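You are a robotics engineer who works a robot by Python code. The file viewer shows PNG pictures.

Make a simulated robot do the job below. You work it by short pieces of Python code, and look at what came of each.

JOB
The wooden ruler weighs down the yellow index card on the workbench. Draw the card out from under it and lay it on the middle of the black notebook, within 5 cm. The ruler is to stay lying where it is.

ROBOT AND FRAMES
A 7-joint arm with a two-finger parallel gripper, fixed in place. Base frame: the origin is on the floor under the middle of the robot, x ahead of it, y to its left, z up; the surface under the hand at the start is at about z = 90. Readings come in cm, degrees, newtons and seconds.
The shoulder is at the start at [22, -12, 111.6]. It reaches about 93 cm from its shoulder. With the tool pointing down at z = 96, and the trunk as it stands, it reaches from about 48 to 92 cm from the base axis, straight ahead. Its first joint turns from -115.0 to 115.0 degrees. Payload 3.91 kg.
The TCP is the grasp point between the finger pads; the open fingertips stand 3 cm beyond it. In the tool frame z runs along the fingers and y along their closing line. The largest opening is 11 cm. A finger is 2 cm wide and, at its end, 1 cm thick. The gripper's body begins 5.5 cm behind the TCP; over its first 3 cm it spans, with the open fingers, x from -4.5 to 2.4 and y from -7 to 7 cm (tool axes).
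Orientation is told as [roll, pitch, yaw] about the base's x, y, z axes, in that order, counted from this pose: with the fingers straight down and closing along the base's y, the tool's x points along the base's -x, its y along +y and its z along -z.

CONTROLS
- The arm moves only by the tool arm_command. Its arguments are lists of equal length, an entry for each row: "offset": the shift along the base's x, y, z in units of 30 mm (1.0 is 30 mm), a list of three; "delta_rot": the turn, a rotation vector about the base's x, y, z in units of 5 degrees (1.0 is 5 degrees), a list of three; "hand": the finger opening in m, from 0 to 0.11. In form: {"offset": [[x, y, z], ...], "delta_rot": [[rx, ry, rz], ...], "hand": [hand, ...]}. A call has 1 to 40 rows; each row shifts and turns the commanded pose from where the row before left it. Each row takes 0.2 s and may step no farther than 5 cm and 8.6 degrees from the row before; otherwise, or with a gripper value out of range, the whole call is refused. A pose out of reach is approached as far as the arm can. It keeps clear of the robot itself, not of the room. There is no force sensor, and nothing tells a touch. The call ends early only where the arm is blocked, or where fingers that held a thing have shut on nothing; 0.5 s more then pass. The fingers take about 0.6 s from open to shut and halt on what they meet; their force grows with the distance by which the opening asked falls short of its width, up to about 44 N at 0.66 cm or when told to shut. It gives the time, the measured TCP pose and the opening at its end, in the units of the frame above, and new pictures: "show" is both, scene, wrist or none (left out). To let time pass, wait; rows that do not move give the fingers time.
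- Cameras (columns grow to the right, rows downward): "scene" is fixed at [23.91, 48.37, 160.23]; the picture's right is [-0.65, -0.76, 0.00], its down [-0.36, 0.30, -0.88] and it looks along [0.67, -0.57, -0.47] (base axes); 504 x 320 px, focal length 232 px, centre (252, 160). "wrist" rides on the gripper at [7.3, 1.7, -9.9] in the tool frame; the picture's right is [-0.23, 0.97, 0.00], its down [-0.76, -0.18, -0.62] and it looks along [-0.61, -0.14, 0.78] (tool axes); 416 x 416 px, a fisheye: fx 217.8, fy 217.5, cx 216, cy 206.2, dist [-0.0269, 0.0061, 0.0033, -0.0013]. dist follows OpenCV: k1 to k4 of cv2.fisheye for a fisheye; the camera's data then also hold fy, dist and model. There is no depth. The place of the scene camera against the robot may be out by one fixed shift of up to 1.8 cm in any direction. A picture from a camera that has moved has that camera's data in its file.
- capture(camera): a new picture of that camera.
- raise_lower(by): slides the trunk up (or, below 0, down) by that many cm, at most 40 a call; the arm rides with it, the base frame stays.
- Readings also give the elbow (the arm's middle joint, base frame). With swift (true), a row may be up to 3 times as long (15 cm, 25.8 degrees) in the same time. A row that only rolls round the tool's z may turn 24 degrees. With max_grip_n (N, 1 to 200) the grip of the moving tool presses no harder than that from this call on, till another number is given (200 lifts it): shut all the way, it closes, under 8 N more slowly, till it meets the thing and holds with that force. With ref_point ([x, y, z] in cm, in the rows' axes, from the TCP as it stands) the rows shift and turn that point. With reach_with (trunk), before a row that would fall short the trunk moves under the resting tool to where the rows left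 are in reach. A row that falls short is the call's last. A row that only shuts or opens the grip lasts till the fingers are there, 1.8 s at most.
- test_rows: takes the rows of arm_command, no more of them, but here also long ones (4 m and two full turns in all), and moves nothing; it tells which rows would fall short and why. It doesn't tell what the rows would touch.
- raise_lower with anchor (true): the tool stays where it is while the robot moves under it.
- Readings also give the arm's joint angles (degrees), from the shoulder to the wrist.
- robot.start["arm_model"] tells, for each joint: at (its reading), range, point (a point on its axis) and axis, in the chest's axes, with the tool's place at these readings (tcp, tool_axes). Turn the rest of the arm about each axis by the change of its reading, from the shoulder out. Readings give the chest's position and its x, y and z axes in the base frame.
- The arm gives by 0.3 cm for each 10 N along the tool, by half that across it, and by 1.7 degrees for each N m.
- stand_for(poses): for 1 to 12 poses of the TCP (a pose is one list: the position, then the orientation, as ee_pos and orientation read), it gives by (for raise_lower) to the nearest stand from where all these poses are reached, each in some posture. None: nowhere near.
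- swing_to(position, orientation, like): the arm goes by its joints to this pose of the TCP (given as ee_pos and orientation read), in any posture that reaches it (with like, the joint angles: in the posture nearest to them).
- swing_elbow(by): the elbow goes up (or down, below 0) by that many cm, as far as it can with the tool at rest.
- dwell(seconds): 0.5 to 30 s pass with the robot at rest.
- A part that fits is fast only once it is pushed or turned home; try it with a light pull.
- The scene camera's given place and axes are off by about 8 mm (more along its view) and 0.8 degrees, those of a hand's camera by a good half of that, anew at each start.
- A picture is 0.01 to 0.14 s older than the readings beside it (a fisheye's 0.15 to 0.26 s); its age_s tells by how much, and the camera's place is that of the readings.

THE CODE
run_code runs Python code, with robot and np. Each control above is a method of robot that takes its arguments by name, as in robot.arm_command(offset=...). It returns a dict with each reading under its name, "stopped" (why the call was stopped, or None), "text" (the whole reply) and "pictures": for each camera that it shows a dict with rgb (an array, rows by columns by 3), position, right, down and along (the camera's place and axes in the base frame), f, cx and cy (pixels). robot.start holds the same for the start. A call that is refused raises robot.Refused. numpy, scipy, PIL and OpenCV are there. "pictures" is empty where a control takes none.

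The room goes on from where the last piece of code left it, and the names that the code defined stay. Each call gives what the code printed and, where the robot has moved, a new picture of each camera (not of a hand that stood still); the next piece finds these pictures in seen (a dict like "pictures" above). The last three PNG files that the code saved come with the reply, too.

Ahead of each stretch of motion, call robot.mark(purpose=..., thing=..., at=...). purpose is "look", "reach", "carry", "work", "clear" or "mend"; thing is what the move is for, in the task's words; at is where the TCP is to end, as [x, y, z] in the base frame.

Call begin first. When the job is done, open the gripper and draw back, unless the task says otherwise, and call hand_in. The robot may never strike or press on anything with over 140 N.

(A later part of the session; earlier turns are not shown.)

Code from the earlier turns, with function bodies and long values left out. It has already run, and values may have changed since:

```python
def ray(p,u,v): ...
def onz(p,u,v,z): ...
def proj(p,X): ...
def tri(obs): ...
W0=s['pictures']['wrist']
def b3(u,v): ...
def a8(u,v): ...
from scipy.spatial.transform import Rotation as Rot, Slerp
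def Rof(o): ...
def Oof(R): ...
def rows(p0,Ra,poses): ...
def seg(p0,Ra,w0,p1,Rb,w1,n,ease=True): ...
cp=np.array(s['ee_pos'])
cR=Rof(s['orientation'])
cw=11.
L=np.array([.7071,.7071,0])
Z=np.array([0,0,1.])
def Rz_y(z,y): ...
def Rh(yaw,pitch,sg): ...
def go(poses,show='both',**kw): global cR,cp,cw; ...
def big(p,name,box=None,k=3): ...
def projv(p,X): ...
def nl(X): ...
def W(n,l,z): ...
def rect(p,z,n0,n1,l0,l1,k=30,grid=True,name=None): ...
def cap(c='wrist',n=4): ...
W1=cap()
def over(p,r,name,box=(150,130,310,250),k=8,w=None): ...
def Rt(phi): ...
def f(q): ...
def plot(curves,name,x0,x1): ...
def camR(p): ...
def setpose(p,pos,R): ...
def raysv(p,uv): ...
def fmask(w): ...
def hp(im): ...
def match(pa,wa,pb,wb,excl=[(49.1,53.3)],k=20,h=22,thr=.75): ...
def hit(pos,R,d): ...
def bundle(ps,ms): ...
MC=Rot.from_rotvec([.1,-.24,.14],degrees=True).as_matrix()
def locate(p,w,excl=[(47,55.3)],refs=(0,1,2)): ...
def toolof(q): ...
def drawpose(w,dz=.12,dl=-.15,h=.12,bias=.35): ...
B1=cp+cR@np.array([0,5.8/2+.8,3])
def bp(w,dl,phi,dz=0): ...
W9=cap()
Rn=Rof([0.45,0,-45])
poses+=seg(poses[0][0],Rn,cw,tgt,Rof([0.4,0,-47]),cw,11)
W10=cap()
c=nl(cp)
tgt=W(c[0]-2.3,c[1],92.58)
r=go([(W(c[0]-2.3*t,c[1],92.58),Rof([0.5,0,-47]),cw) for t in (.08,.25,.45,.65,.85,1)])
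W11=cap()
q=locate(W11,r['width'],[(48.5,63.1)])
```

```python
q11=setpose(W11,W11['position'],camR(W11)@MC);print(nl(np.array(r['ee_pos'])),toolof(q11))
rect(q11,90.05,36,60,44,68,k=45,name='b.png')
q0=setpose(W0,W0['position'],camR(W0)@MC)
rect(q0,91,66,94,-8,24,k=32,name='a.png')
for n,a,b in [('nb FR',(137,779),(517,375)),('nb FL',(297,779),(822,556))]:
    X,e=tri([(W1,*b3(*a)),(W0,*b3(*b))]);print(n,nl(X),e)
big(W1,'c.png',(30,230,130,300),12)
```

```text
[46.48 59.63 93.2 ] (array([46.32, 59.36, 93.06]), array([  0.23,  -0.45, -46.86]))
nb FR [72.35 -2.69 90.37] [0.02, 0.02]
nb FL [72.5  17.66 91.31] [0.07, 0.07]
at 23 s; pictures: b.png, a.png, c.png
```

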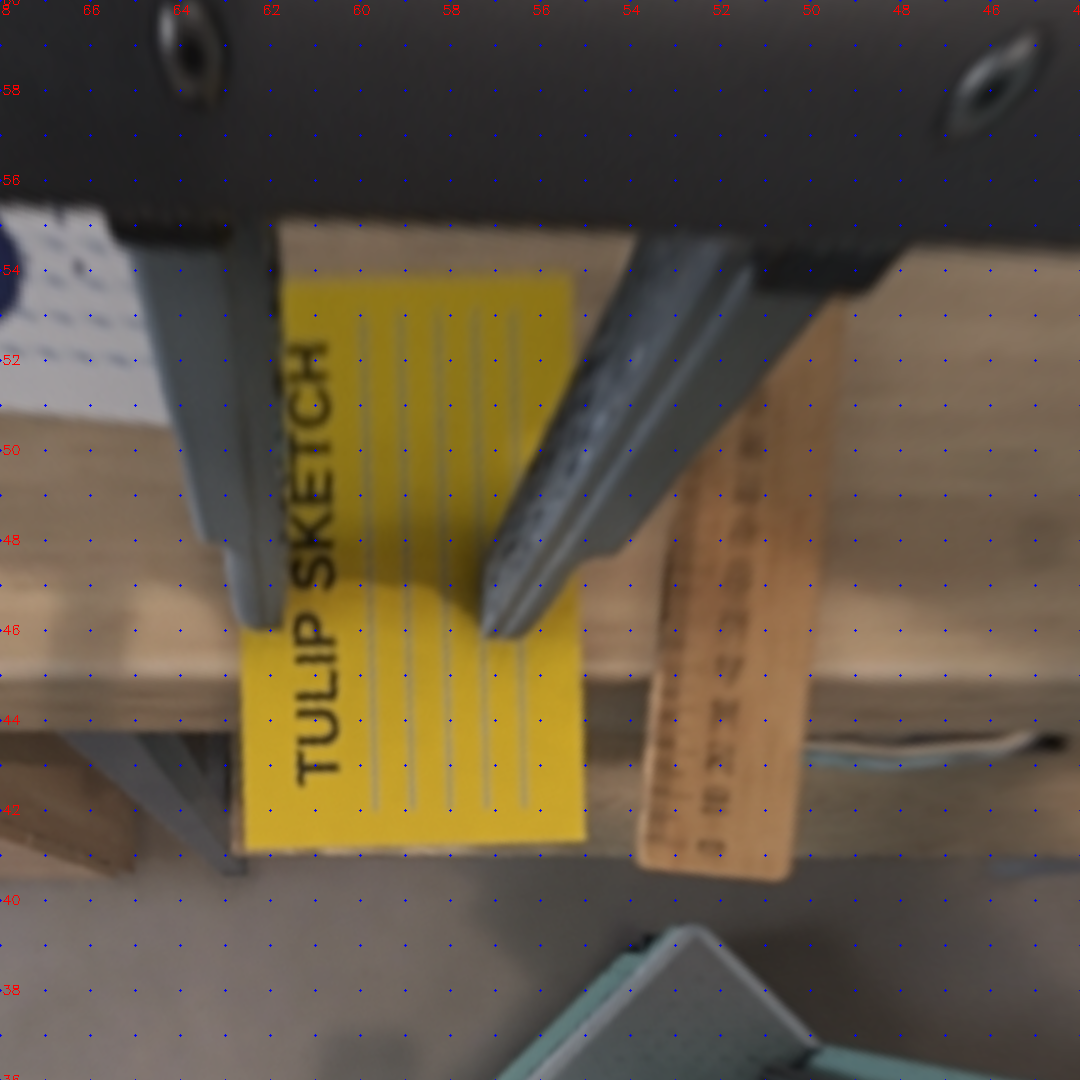

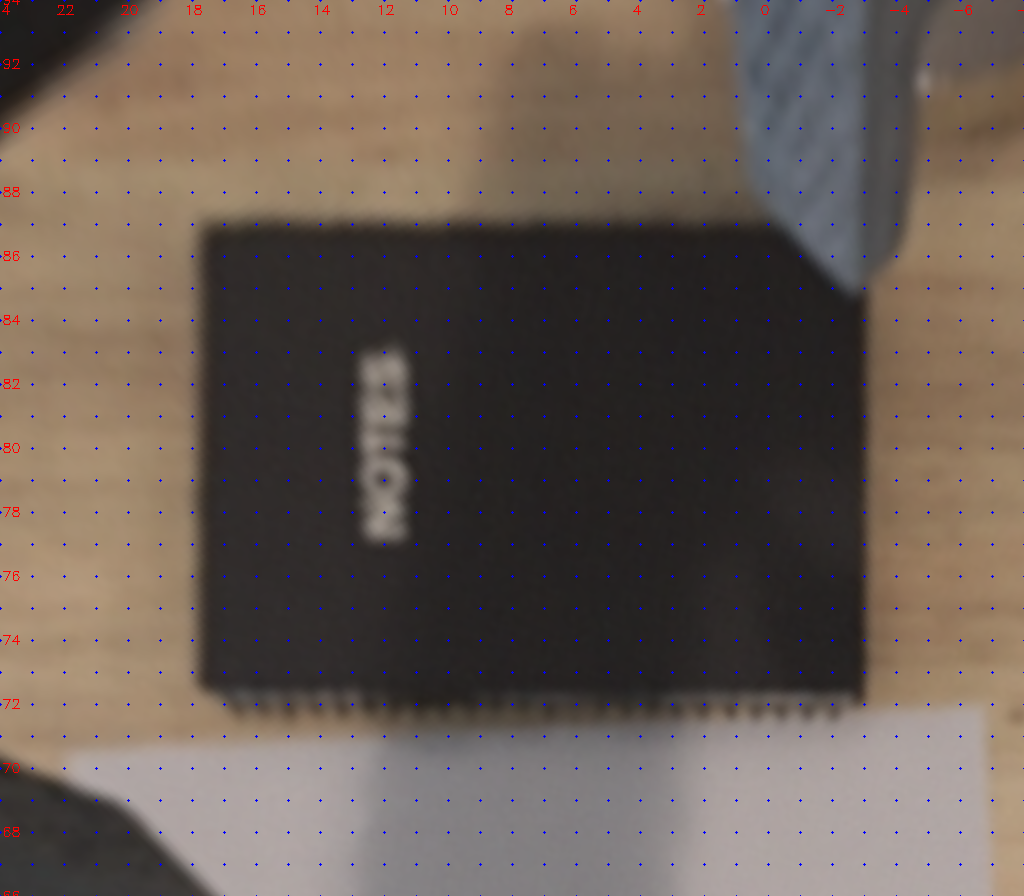

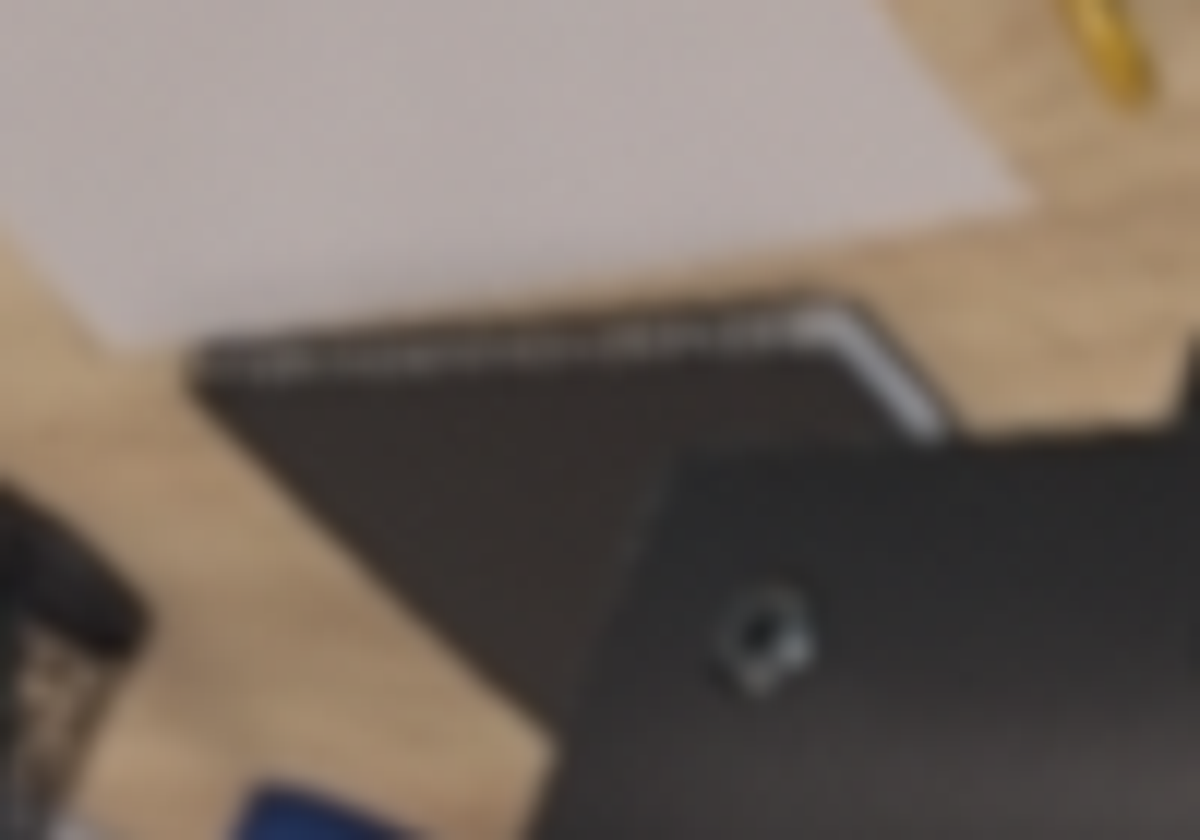

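```python
from scipy.interpolate import PchipInterpolator as PC
Rg=Rh(-42,2,-1)
T0=nl(cp+cR@np.array([0,0,3]))
ts=[0,.12,.45,.8,1];Tp=PC(ts,[T0,[T0[0]-.05,T0[1],91.8],[43,59.3,95.5],[39.3,58.9,93.6],[39.6,58.75,90.5]])
sl=Slerp([0,1],Rot.from_matrix([cR,Rg]));U=PC([0,.09,.2,.85,1],[0,0,.09,.92,1])
def tip2(T,R,w): return (W(*T)-R@np.array([0,0,3]),R,w)
n=22
sw=[tip2(Tp(t),sl(float(np.clip(U(t),0,1))).as_matrix(),w) for t,w in zip(np.arange(1,n+1)/n,[4.35]*6+[3.9,3.45]+[3.]*14)]
def clear(poses):
    for p,R,w in poses:
        pts=[[x,sg*(w/2+1),3] for x in(-1,1) for sg in(-1,1)]+[[x,y,z] for x in(-4.5,2.4) for y in(-7.5,7.5) for z in(-5.5,-9)]+[[9.5,y,z] for y in(-1,4) for z in (-8,-12)]
        X=np.array([nl(p+R@np.array(a)) for a in pts]);m=X[:,0]>40.6
        print(nl(p),'lowest over bench',X[m,2].min().round(1) if m.any() else None)
clear(sw)
rest=[tip2([43.8,58.85,90.5],Rg,3),tip2([43.8,58.85,95],Rg,0),tip2([47,58,103],Rh(-35,12,-1),0),tip2([62,50,106],Rh(-22,20,-1),0),tip2([75,30,104],Rh(-28,25,-1),0),tip2([76.5,7.4,99],Rh(-45,28,-1),0),tip2([76.5,7.4,96],Rh(-45,28,-1),0),tip2([75,7.4,92.3],Rh(-45,48,-1),2),tip2([71,7.4,94],Rh(-45,50,-1),2),tip2([70,7.4,105],Rh(-45,60,-1),2)]
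print(robot.test_rows(**rows(cp,cR,sw+rest))['text'])
print(np.linalg.norm(rows(cp,cR,sw)['delta_rot'],axis=1)*5)
```

```text
[46.24 59.5  93.5 ] lowest over bench 90.5
[46.22 59.5  94.34] lowest over bench 91.3
[46.08 59.58 95.04] lowest over bench 92.0
[45.7  59.73 95.71] lowest over bench 92.4
[45.16 59.85 96.37] lowest over bench 92.9
[44.47 59.96 96.97] lowest over bench 93.3
[43.68 60.05 97.45] lowest over bench 93.6
[42.85 60.13 97.78] lowest over bench 93.8
[42.02 60.18 97.91] lowest over bench 94.0
[41.25 60.2  97.8 ] lowest over bench 93.8
[40.46 60.17 97.52] lowest over bench 93.5
[39.61 60.09 97.14] lowest over bench 93.9
[38.76 59.97 96.68] lowest over bench 93.5
[37.96 59.82 96.16] lowest over bench 96.7
[37.28 59.64 95.61] lowest over bench 97.0
[36.75 59.45 95.04] lowest over bench None
[36.43 59.26 94.48] lowest over bench None
[36.35 59.09 93.92] lowest over bench None
[36.33 58.94 93.23] lowest over bench None
[36.36 58.81 92.42] lowest over bench None
[36.44 58.69 91.53] lowest over bench None
[36.61 58.59 90.6 ] lowest over bench None
every row is in reach
[0.   0.   2.9  5.82 5.59 6.23 6.95 7.53 7.96 8.24 8.37 8.35 8.19 7.87
 7.41 6.8  6.04 5.13 4.1  3.38 2.86 2.4 ]
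at 23 s; pictures: scene, wrist
```

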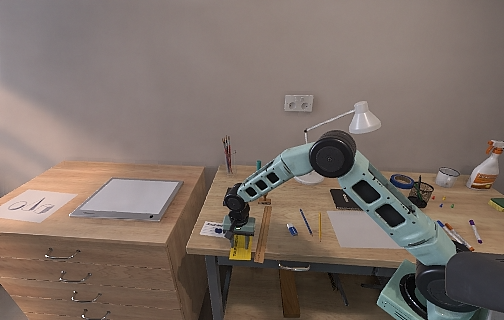

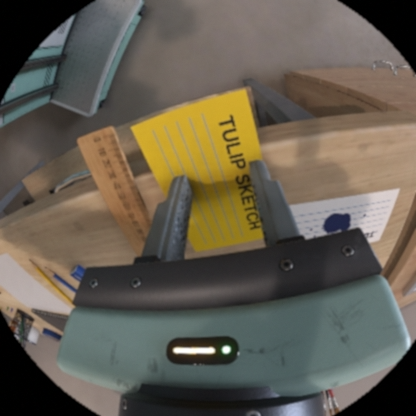

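```python
robot.mark(purpose='reach',thing='yellow index card',at=sw[-1][0].tolist())
r=go(sw)
W12=cap();q12=setpose(W12,W12['position'],camR(W12)@MC);print(nl(np.array(r['ee_pos'])),toolof(q12),r['elbow'])
big(W12,'b.png',(110,50,330,270),5);big(r['pictures']['scene'],'a.png',(180,190,340,310),8)
```

```text
cmd [67.32 15.55 90.6 ] [-88.   0.  48.] 3.0 | got [67.1, 15.8, 90.71] [-88.0, 0.0, 48.1] 3.02 None [-64.1, 69.2, -13.4, 93.5, -74.6, 80.0, 69.8] [22.07, 0.12, 111.63] 27.5
[36.27 58.62 90.71] (array([36.44, 58.65, 90.81]), array([-88.13,  -0.12,  47.98])) [38.66, 20.97, 121.92]
at 28 s; pictures: scene, wrist, b.png, a.png
```

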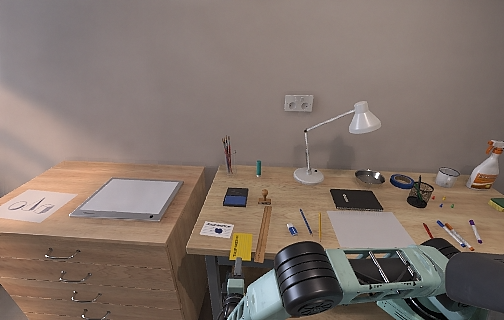

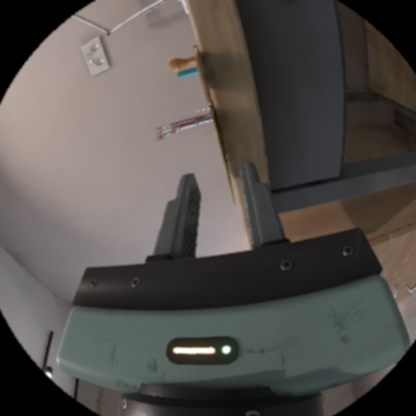

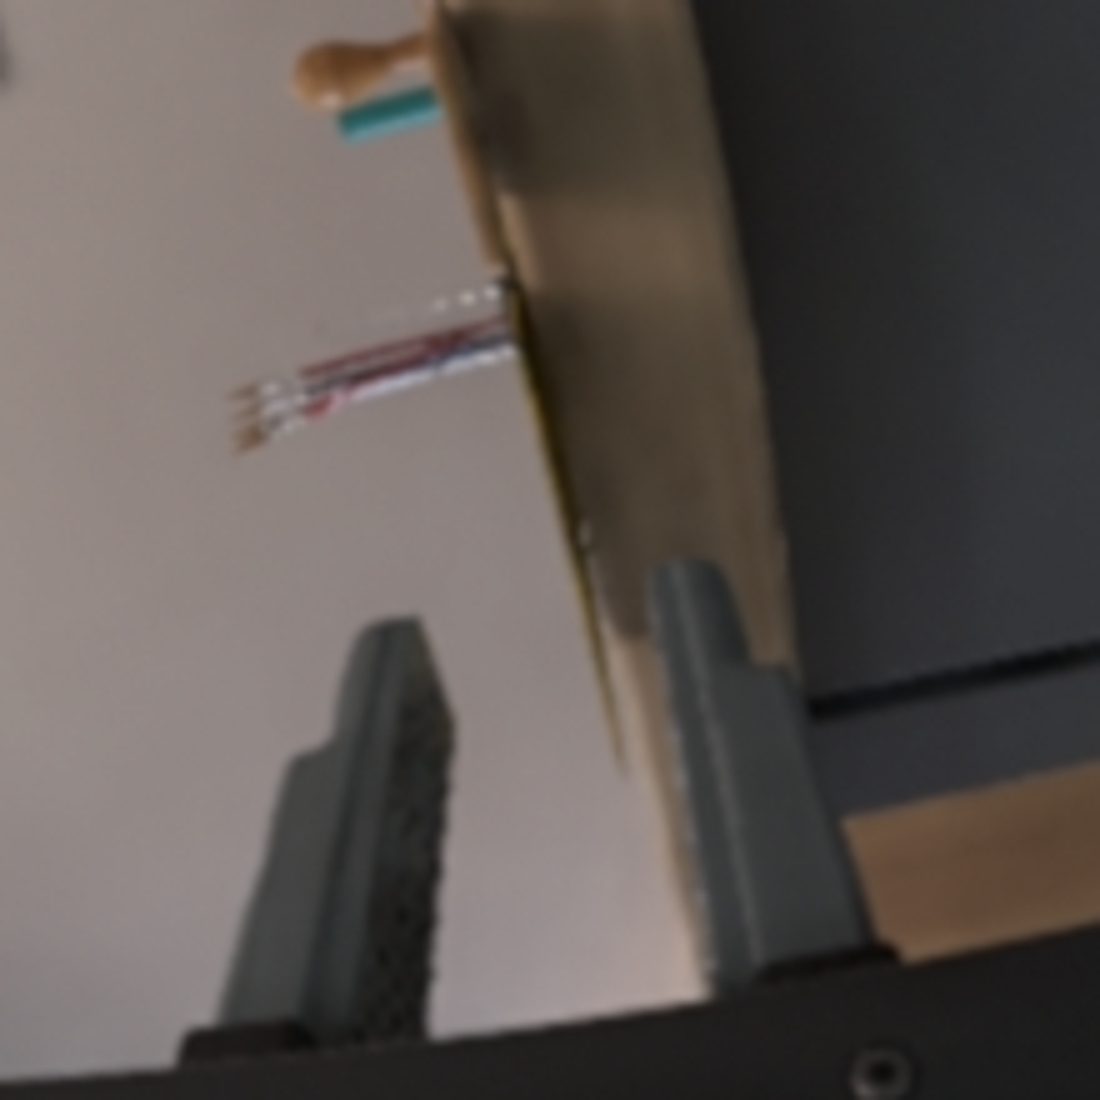

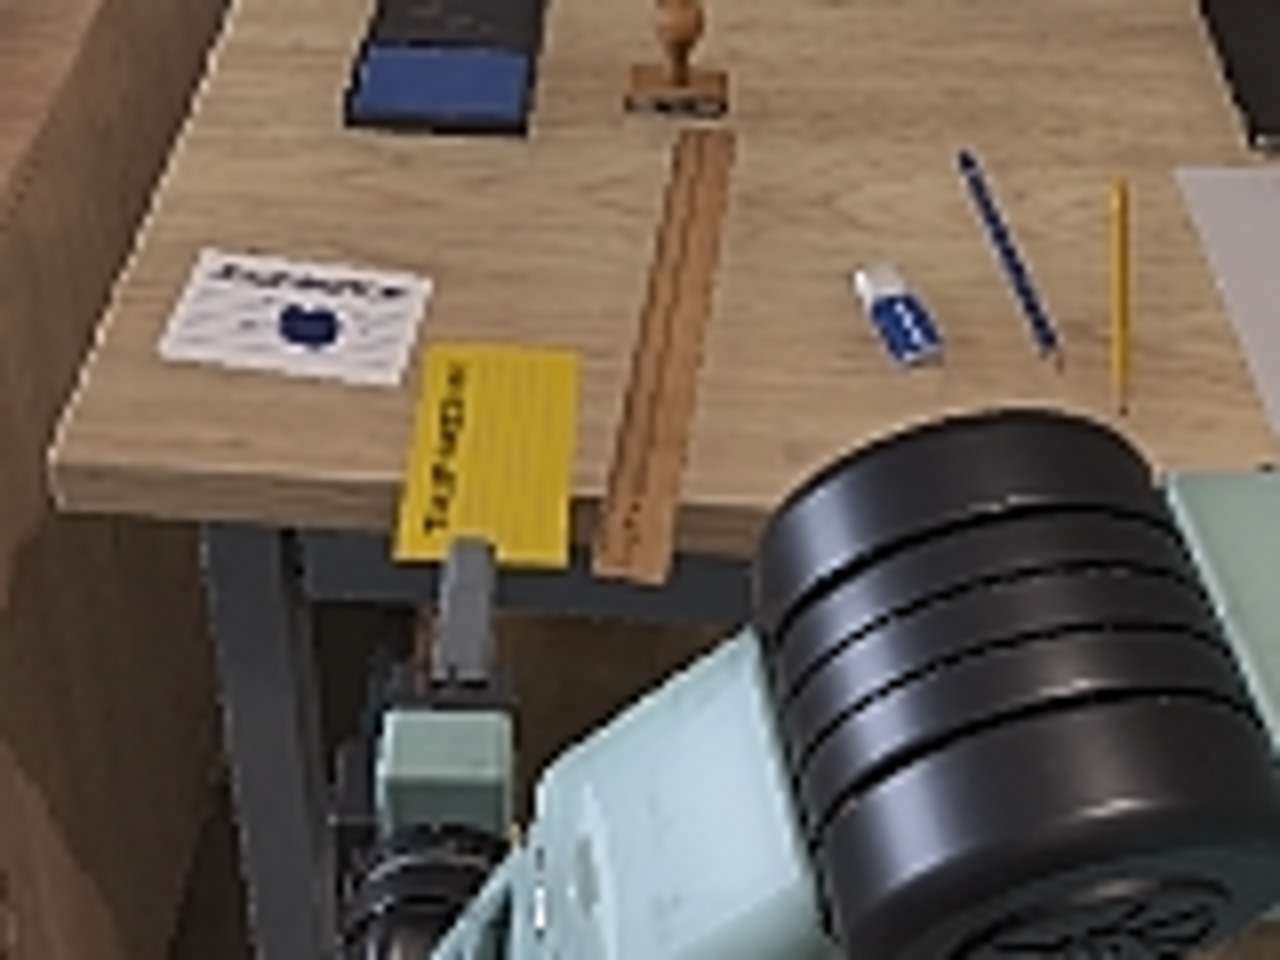

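```python
poses=[tip2([n_,58.75+(n_-39.6)*.04,90.4],Rg,w) for n_,w in[(40.3,3),(41.4,3),(42.6,2.6),(43.6,2.2),(44.15,1.8),(44.15,1.3),(44.15,.65),(44.15,0)]]
robot.mark(purpose='reach',thing='yellow index card',at=poses[-1][0].tolist())
r=go(poses)
W13=cap();q13=setpose(W13,W13['position'],camR(W13)@MC);print(nl(np.array(r['ee_pos'])),toolof(q13))
big(W13,'b.png',(110,20,330,240),5);big(r['pictures']['scene'],'a.png',(180,190,340,310),8)
```

```text
cmd [70.66 12.46 90.5 ] [-88.   0.  48.] 0 | got [70.77, 12.44, 90.73] [-87.9, 0.1, 48.1] 0.15 None [-60.1, 69.1, -15.1, 94.4, -78.6, 76.7, 70.7] [22.02, 0.02, 111.57] 30.0
[41.25 58.84 90.73] (array([41.36, 58.74, 90.85]), array([-87.95,   0.03,  47.86]))
at 30 s; pictures: scene, wrist, b.png, a.png
```

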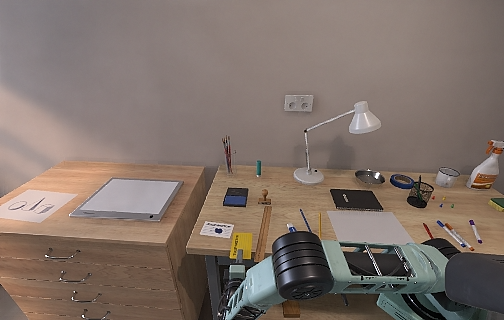

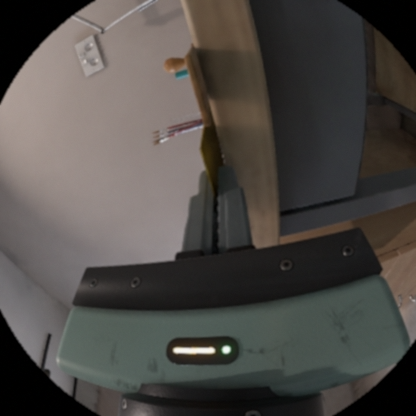

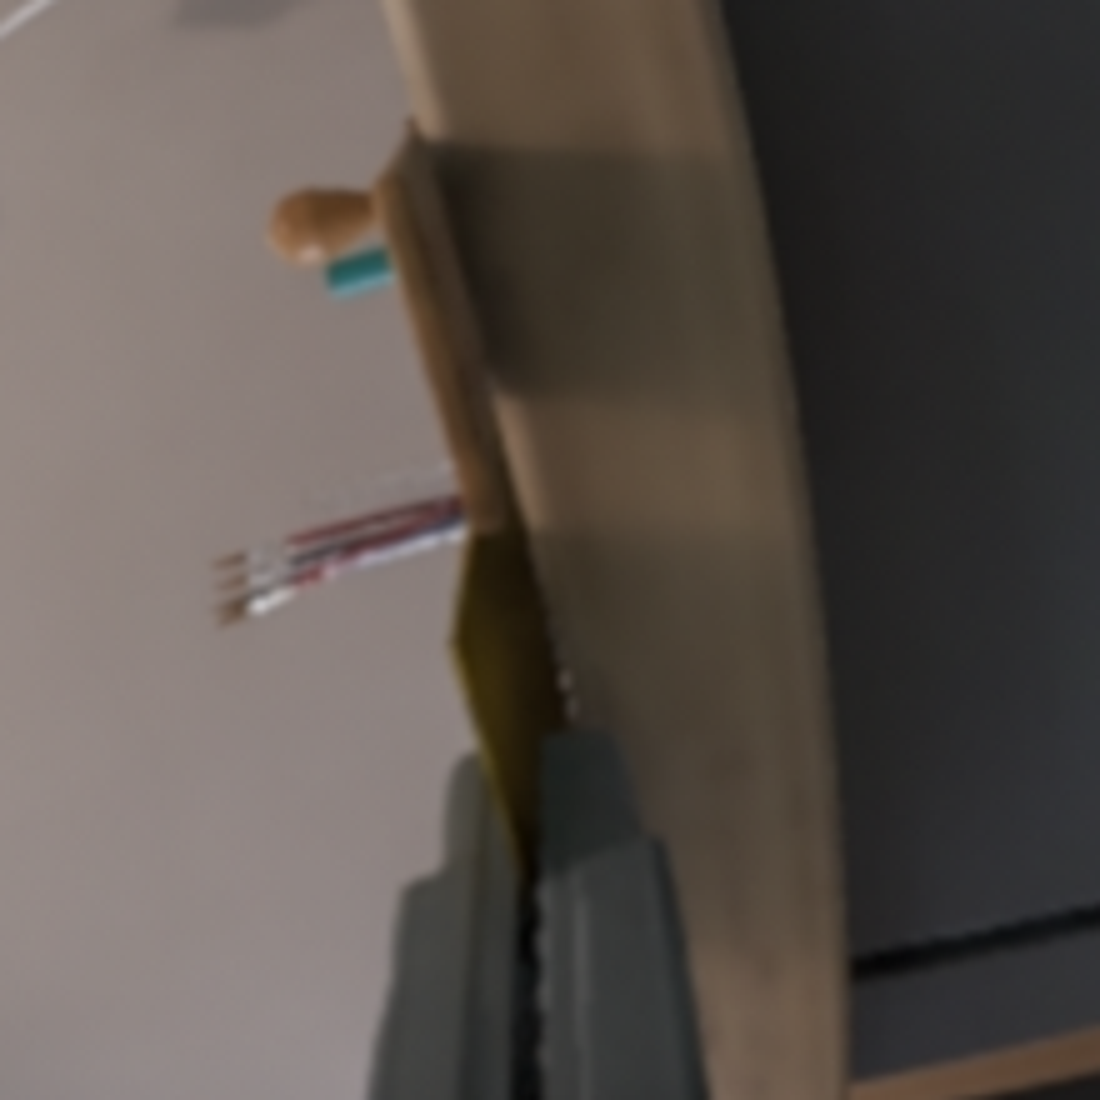

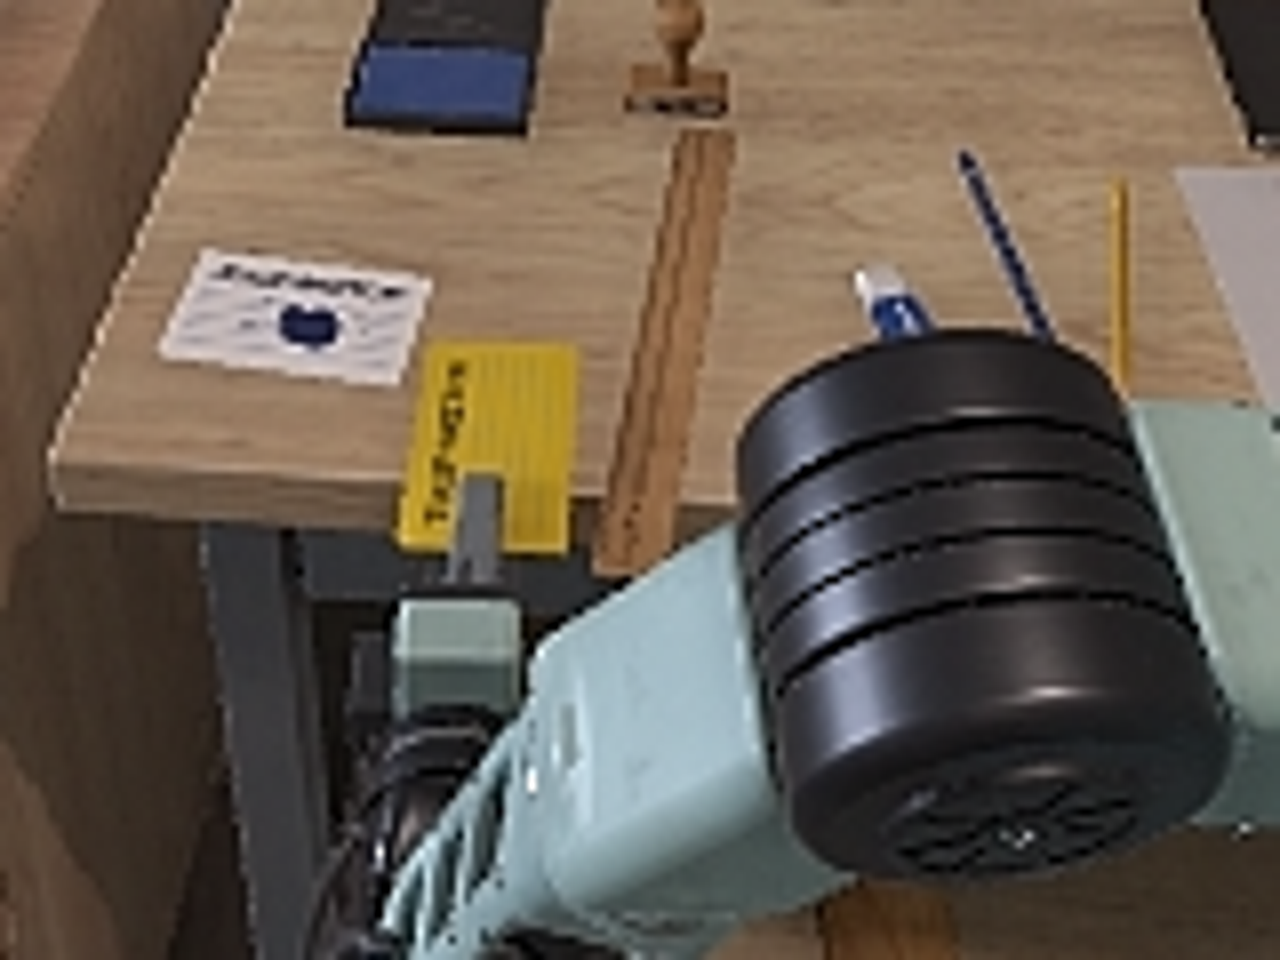

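```python
T0=nl(cp+cR@np.array([0,0,3]))
ts=[0,.1,.24,.42,.63,.84,1]
K=PC(ts,[[*T0,-42,2],[44.2,58.8,95,-41,4],[47,57,102.5,-35,12],[58,47,105,-27,19],[70.5,29,104,-31,24],[76.3,11.5,101,-40,27],[77.2,7.4,97.6,-43.3,28]])
n=26
car=[tip2(K(t)[:3],Rh(K(t)[3],K(t)[4],-1),0) for t in np.arange(1,n+1)/n]
clear(car)
rest=[tip2([77.3,7.4,95.9],Rh(-43.3,28,-1),0),tip2([75,7.4,92.8],Rh(-43.3,48,-1),2),tip2([71,7.4,94],Rh(-43.3,52,-1),2),tip2([70,7.4,105],Rh(-43.3,60,-1),2)]
t=robot.test_rows(**rows(cp,cR,car+rest))['text'];print(t)
if t.startswith('every'):
    robot.mark(purpose='carry',thing='yellow index card',at=car[-1][0].tolist())
    r=go(car)
    W14=cap();q14=setpose(W14,W14['position'],camR(W14)@MC);print(nl(np.array(r['ee_pos'])),toolof(q14),r['elbow'])
    big(W14,'b.png',(110,20,330,240),5);big(r['pictures']['scene'],'a.png',(290,150,450,270),8)
    rect(q14,91,66,94,-8,24,k=32,name='c.png')
```

```text
[41.16 58.74 92.22] lowest over bench 91.1
[41.19 58.66 94.06] lowest over bench 92.9
[41.28 58.52 96.06] lowest over bench 94.8
[41.8  58.12 98.54] lowest over bench 97.2
[ 42.71  57.49 101.02] lowest over bench 99.6
[ 43.83  56.69 102.85] lowest over bench 101.3
[ 45.28  55.56 103.83] lowest over bench 102.2
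[ 47.5   53.66 104.67] lowest over bench 98.8
[ 50.17  51.24 105.34] lowest over bench 99.7
[ 52.95  48.57 105.8 ] lowest over bench 100.3
[ 55.49  45.92 105.98] lowest over bench 100.7
[ 57.96  43.07 105.98] lowest over bench 100.8
[ 60.52  39.86 105.89] lowest over bench 100.9
[ 63.04  36.45 105.74] lowest over bench 100.9
[ 65.33  32.97 105.54] lowest over bench 100.8
[ 67.25  29.57 105.31] lowest over bench 100.7
[ 68.73  26.26 105.04] lowest over bench 100.5
[ 70.11  22.64 104.64] lowest over bench 100.2
[ 71.36  18.98 104.13] lowest over bench 99.8
[ 72.41  15.61 103.54] lowest over bench 99.2
[ 73.21  12.86 102.91] lowest over bench 98.7
[ 73.69  11.04 102.26] lowest over bench 98.1
[ 74.02   9.66 101.55] lowest over bench 97.4
[ 74.29   8.47 100.77] lowest over bench 96.7
[74.48  7.64 99.91] lowest over bench 95.9
[74.55  7.32 99.01] lowest over bench 95.0
every row is in reach
cmd [ 57.89 -47.54  99.01] [-62.    0.   46.7] 0 | got [57.85, -47.37, 99.14] [-62.1, -0.1, 46.6] 0.1 None [94.8, 52.5, 58.4, 139.7, -163.9, 59.8, 40.7] [22.0, -0.09, 111.69] 36.8
[74.4   7.41 99.14] (array([74.63,  7.31, 99.12]), array([-62.25,  -0.07,  46.62])) [22.7, -43.62, 133.34]
at 37 s; pictures: scene, wrist, b.png, a.png, c.png
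```

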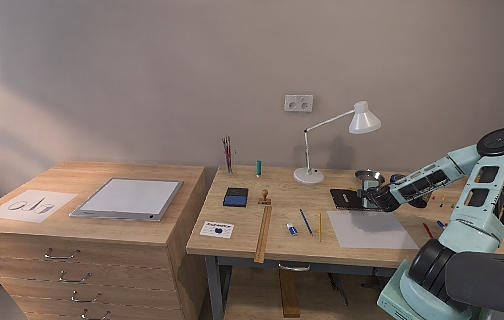

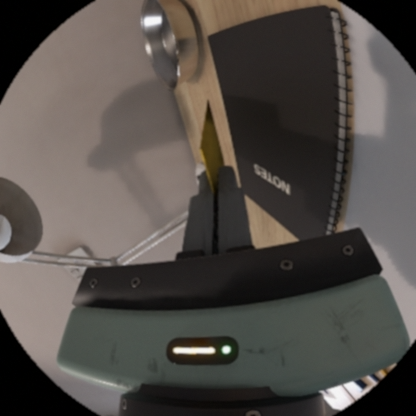

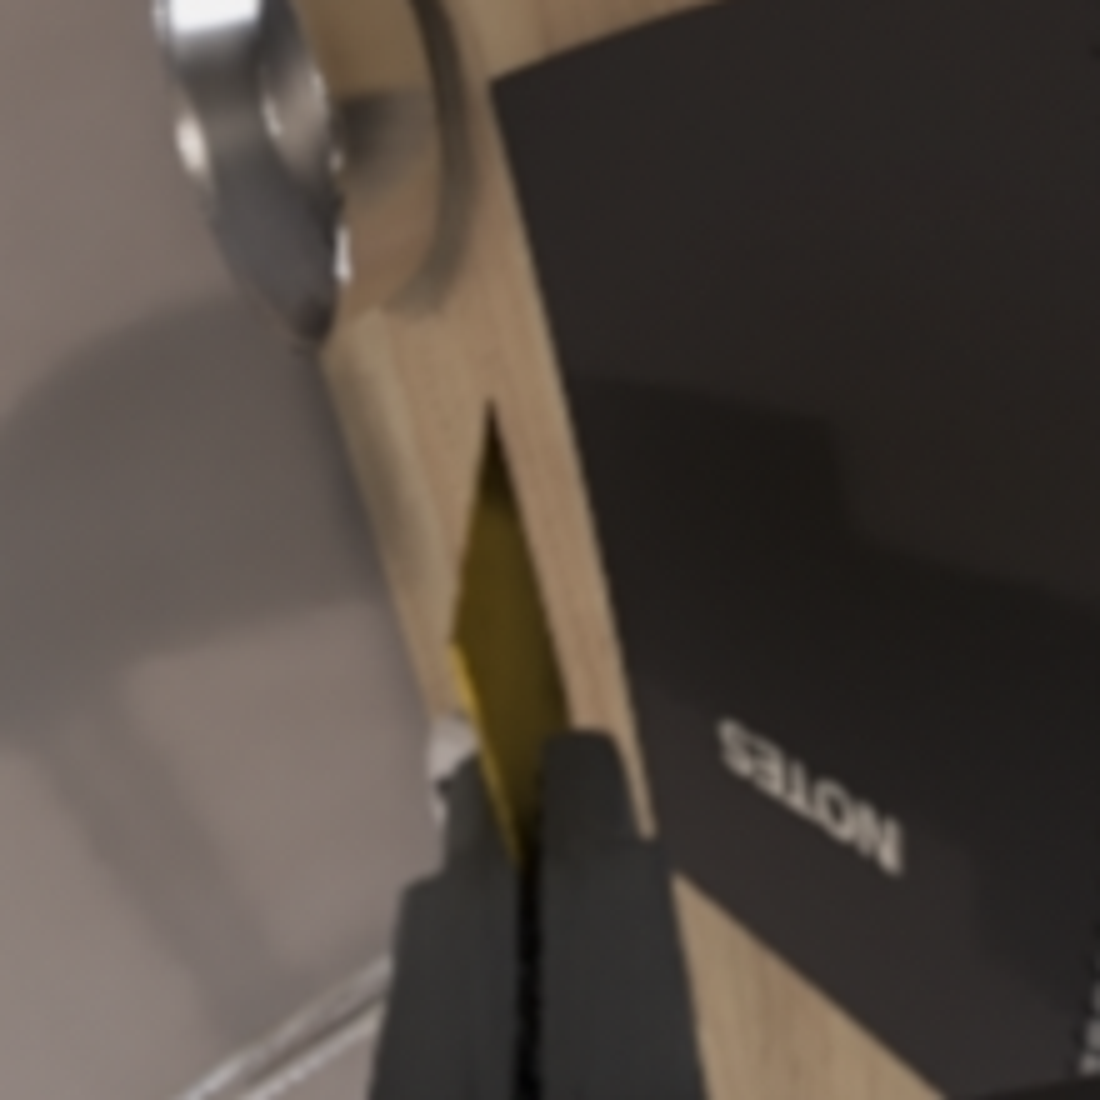

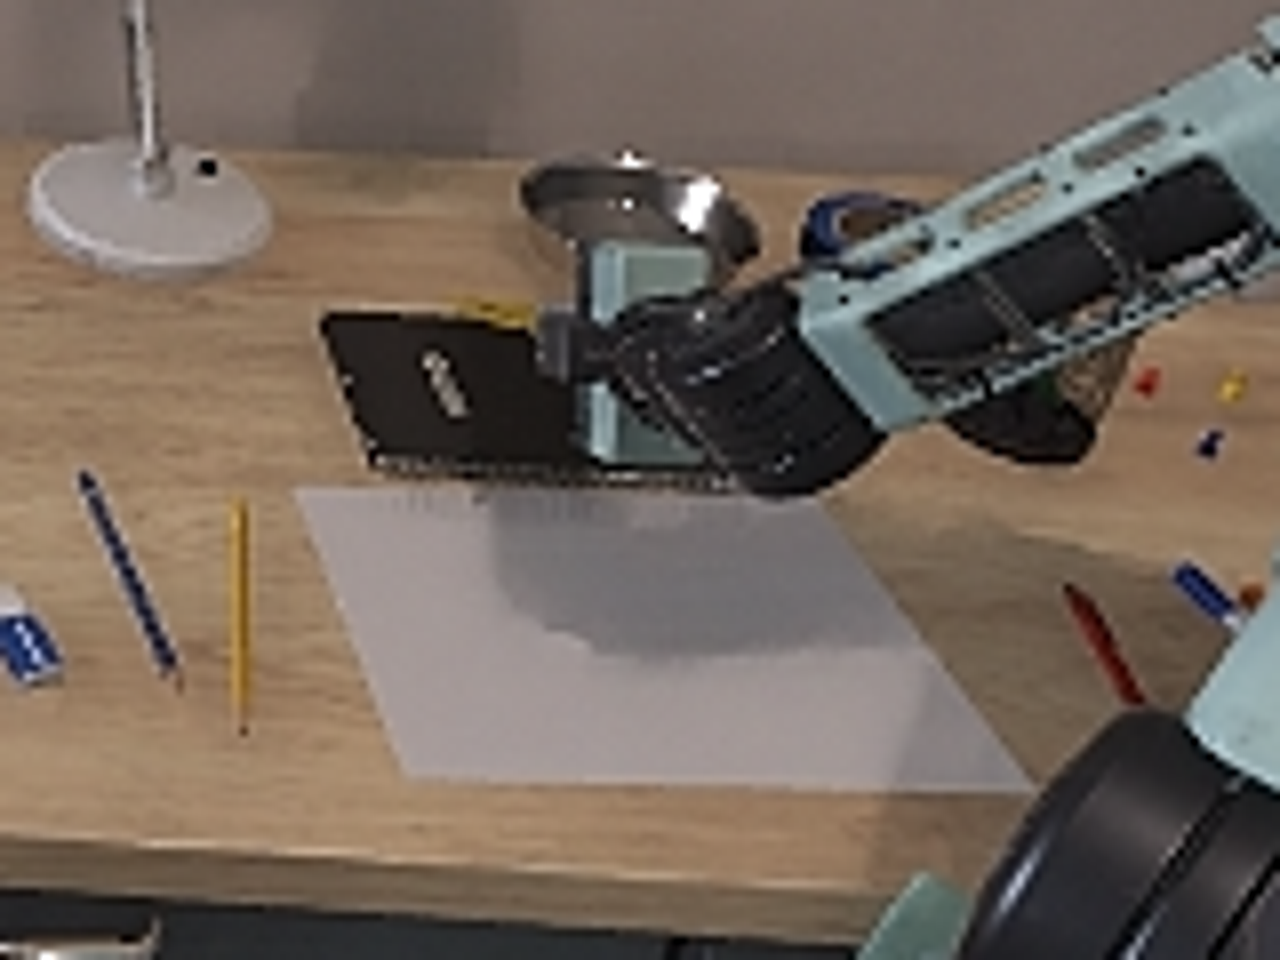

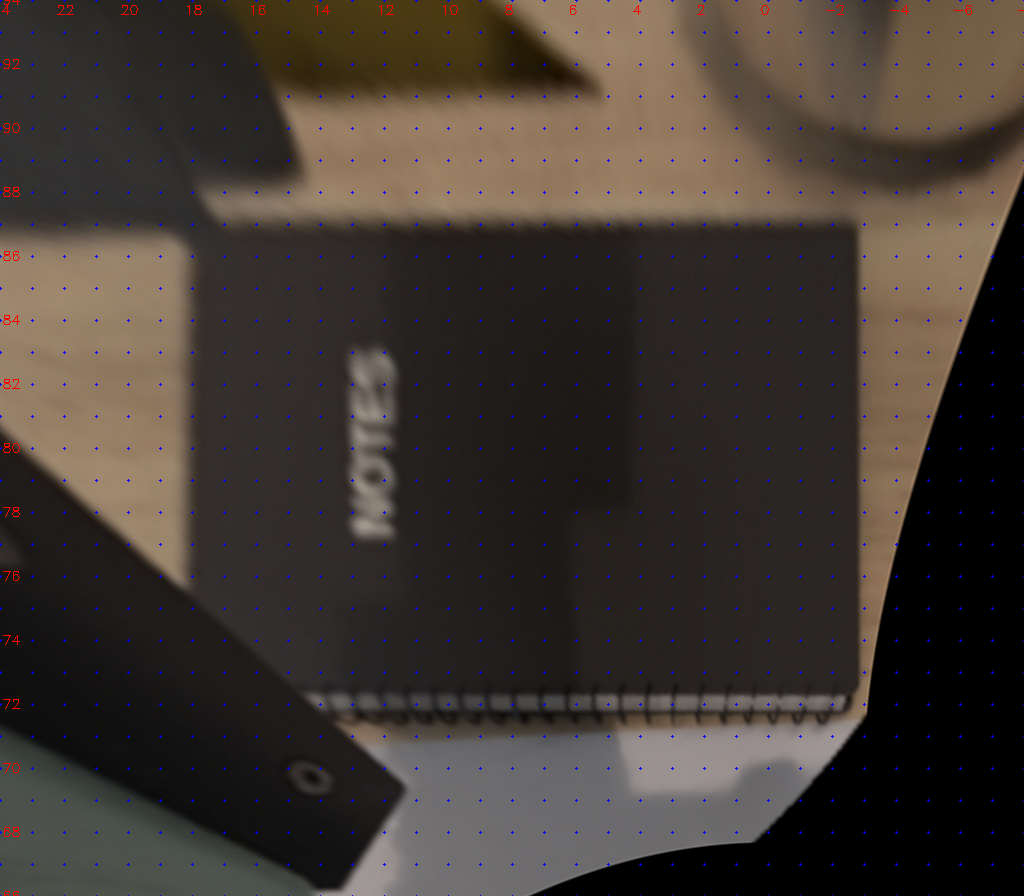

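```python
def low(Fn,Fz,beta,w,l=7.65):
    R=Rh(-43.3,beta,-1);return (W(Fn,l,Fz)-R@np.array([0,w/2,3]),R,w)
def roll(al,be,w):
    a,b=np.radians([al,be]);return low(86.15-12.7*np.cos(a)+2.8*np.cos(b),91.03+12.7*np.sin(a)-2.8*np.sin(b),be,w)
poses=[low(77.3,97.0,28,0,7.5),low(77.38,96.3,28,0,7.6),low(77.4,95.85,28,0),low(77.4,95.7,28,0)]
poses+=[roll(*a) for a in[(27,28.5,.6),(25,31,1.2),(22.5,35,1.8),(20,39.5,2.4),(17.5,44,3),(15.5,48,3),(14.3,50,3)]]
t=robot.test_rows(**rows(cp,cR,poses+[low(73,92,50,3),low(71,94,50,3)]))['text'];print(t)
if t.startswith('every'):
    robot.mark(purpose='carry',thing='yellow index card',at=poses[-1][0].tolist())
    r=go(poses)
    W15=cap();q15=setpose(W15,W15['position'],camR(W15)@MC);print(nl(np.array(r['ee_pos'])),toolof(q15),r['elbow'])
    big(W15,'b.png',(70,20,330,280),4);big(r['pictures']['scene'],'a.png',(290,150,450,270),8)
    rect(q15,91,66,94,-8,24,k=32,name='c.png')
```

```text
every row is in reach
cmd [ 58.33 -47.54  95.28] [-40.   -0.   46.7] 3 | got [58.31, -47.47, 95.38] [-40.2, -0.1, 46.8] 3.04 None [92.1, 50.1, 59.0, 130.3, -131.6, 40.3, 18.9] [22.09, -0.1, 111.58] 39.5
[74.8   7.66 95.38] (array([75.01,  7.59, 95.38]), array([-40.38,  -0.08,  46.74])) [24.45, -42.44, 134.49]
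at 40 s; pictures: scene, wrist, b.png, a.png, c.png
```

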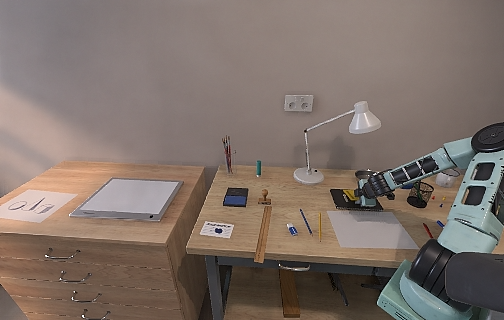

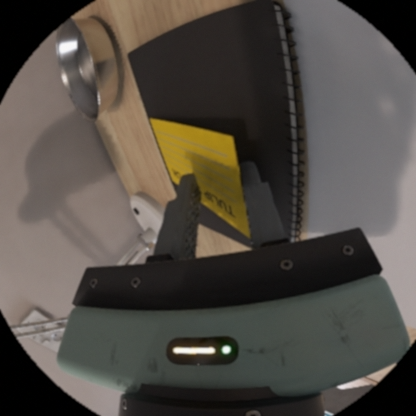

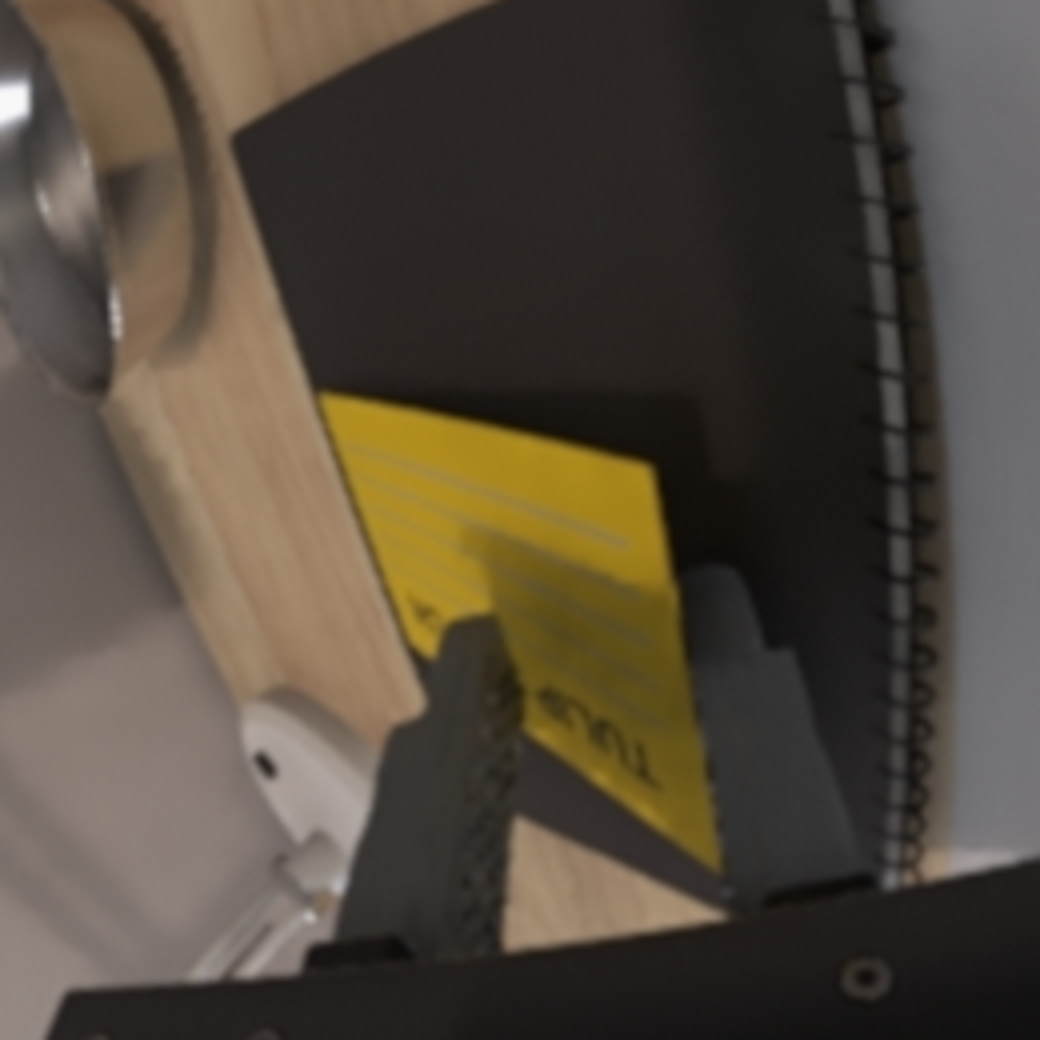

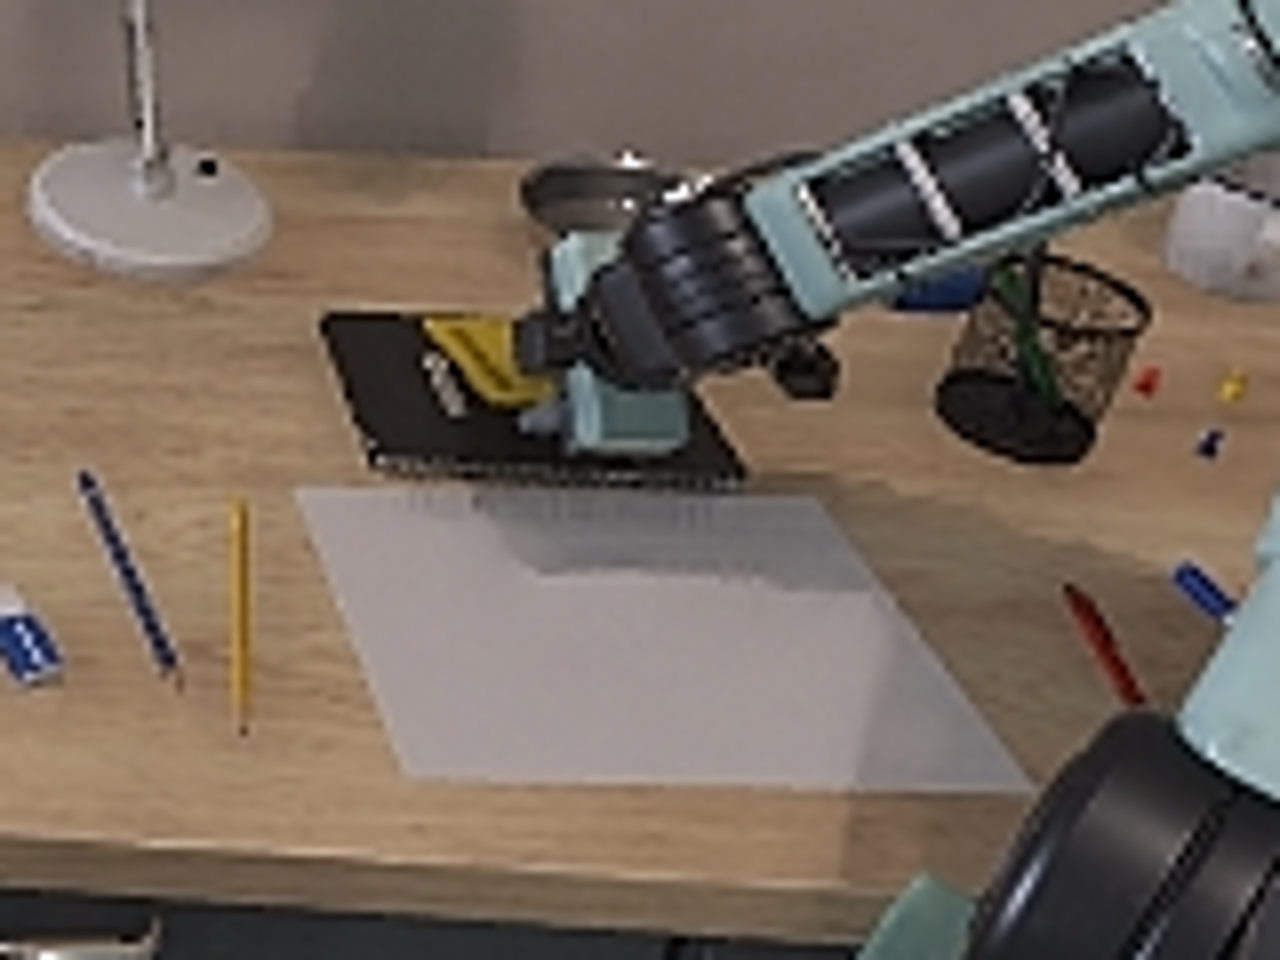

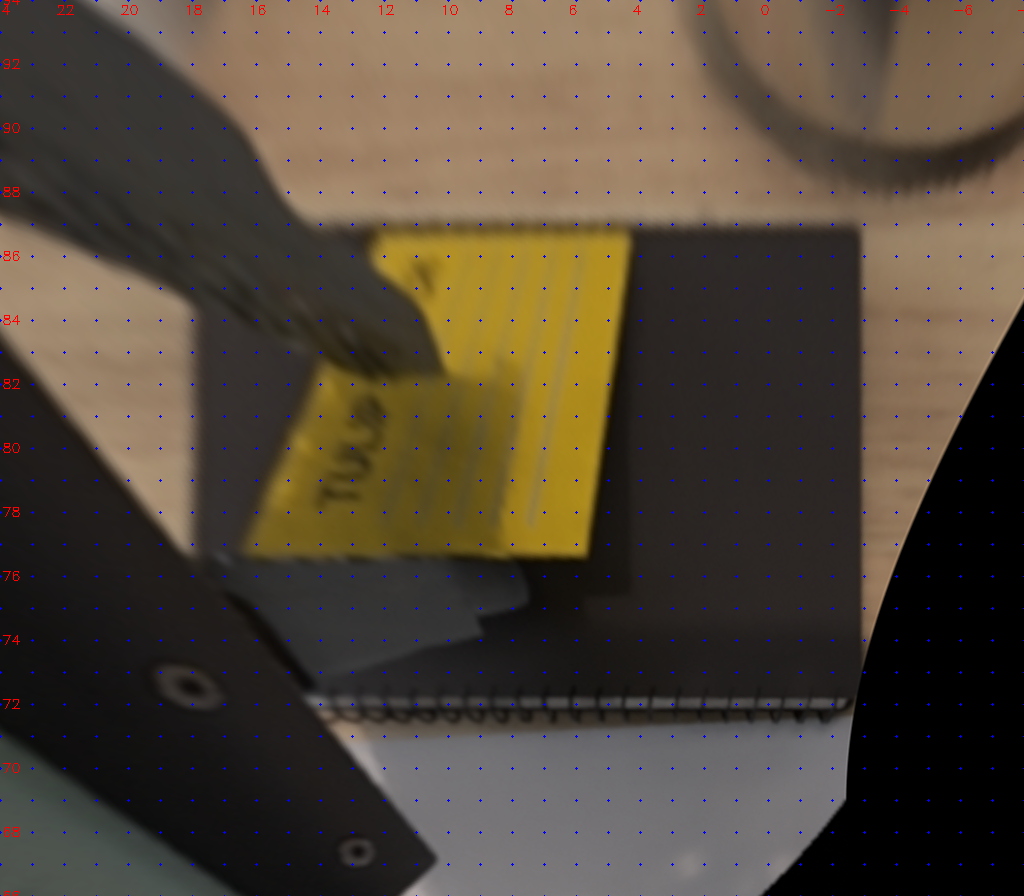

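```python
poses=[low(75.4,91.95,51.5,3),low(74.95,91.9,53,3),low(74.45,91.85,54.5,3),low(73.95,91.85,55.5,3),low(73.5,91.85,56,3),low(73.15,91.95,56,3)]
robot.mark(purpose='clear',thing='yellow index card',at=poses[-1][0].tolist())
r=go(poses)
W16=cap();q16=setpose(W16,W16['position'],camR(W16)@MC)
big(W16,'b.png',(70,20,330,280),4)
rect(q16,91,66,94,-8,24,k=32,name='c.png');
```

```text
cmd [ 56.82 -46.02  95.28] [-34.   -0.   46.7] 3 | got [56.67, -45.99, 95.4] [-34.0, -0.1, 46.7] 3.04 None [91.0, 45.1, 57.1, 131.1, -120.7, 34.9, 13.2] [22.09, -0.09, 111.58] 41.1
at 41 s; pictures: scene, wrist, b.png, c.png
```

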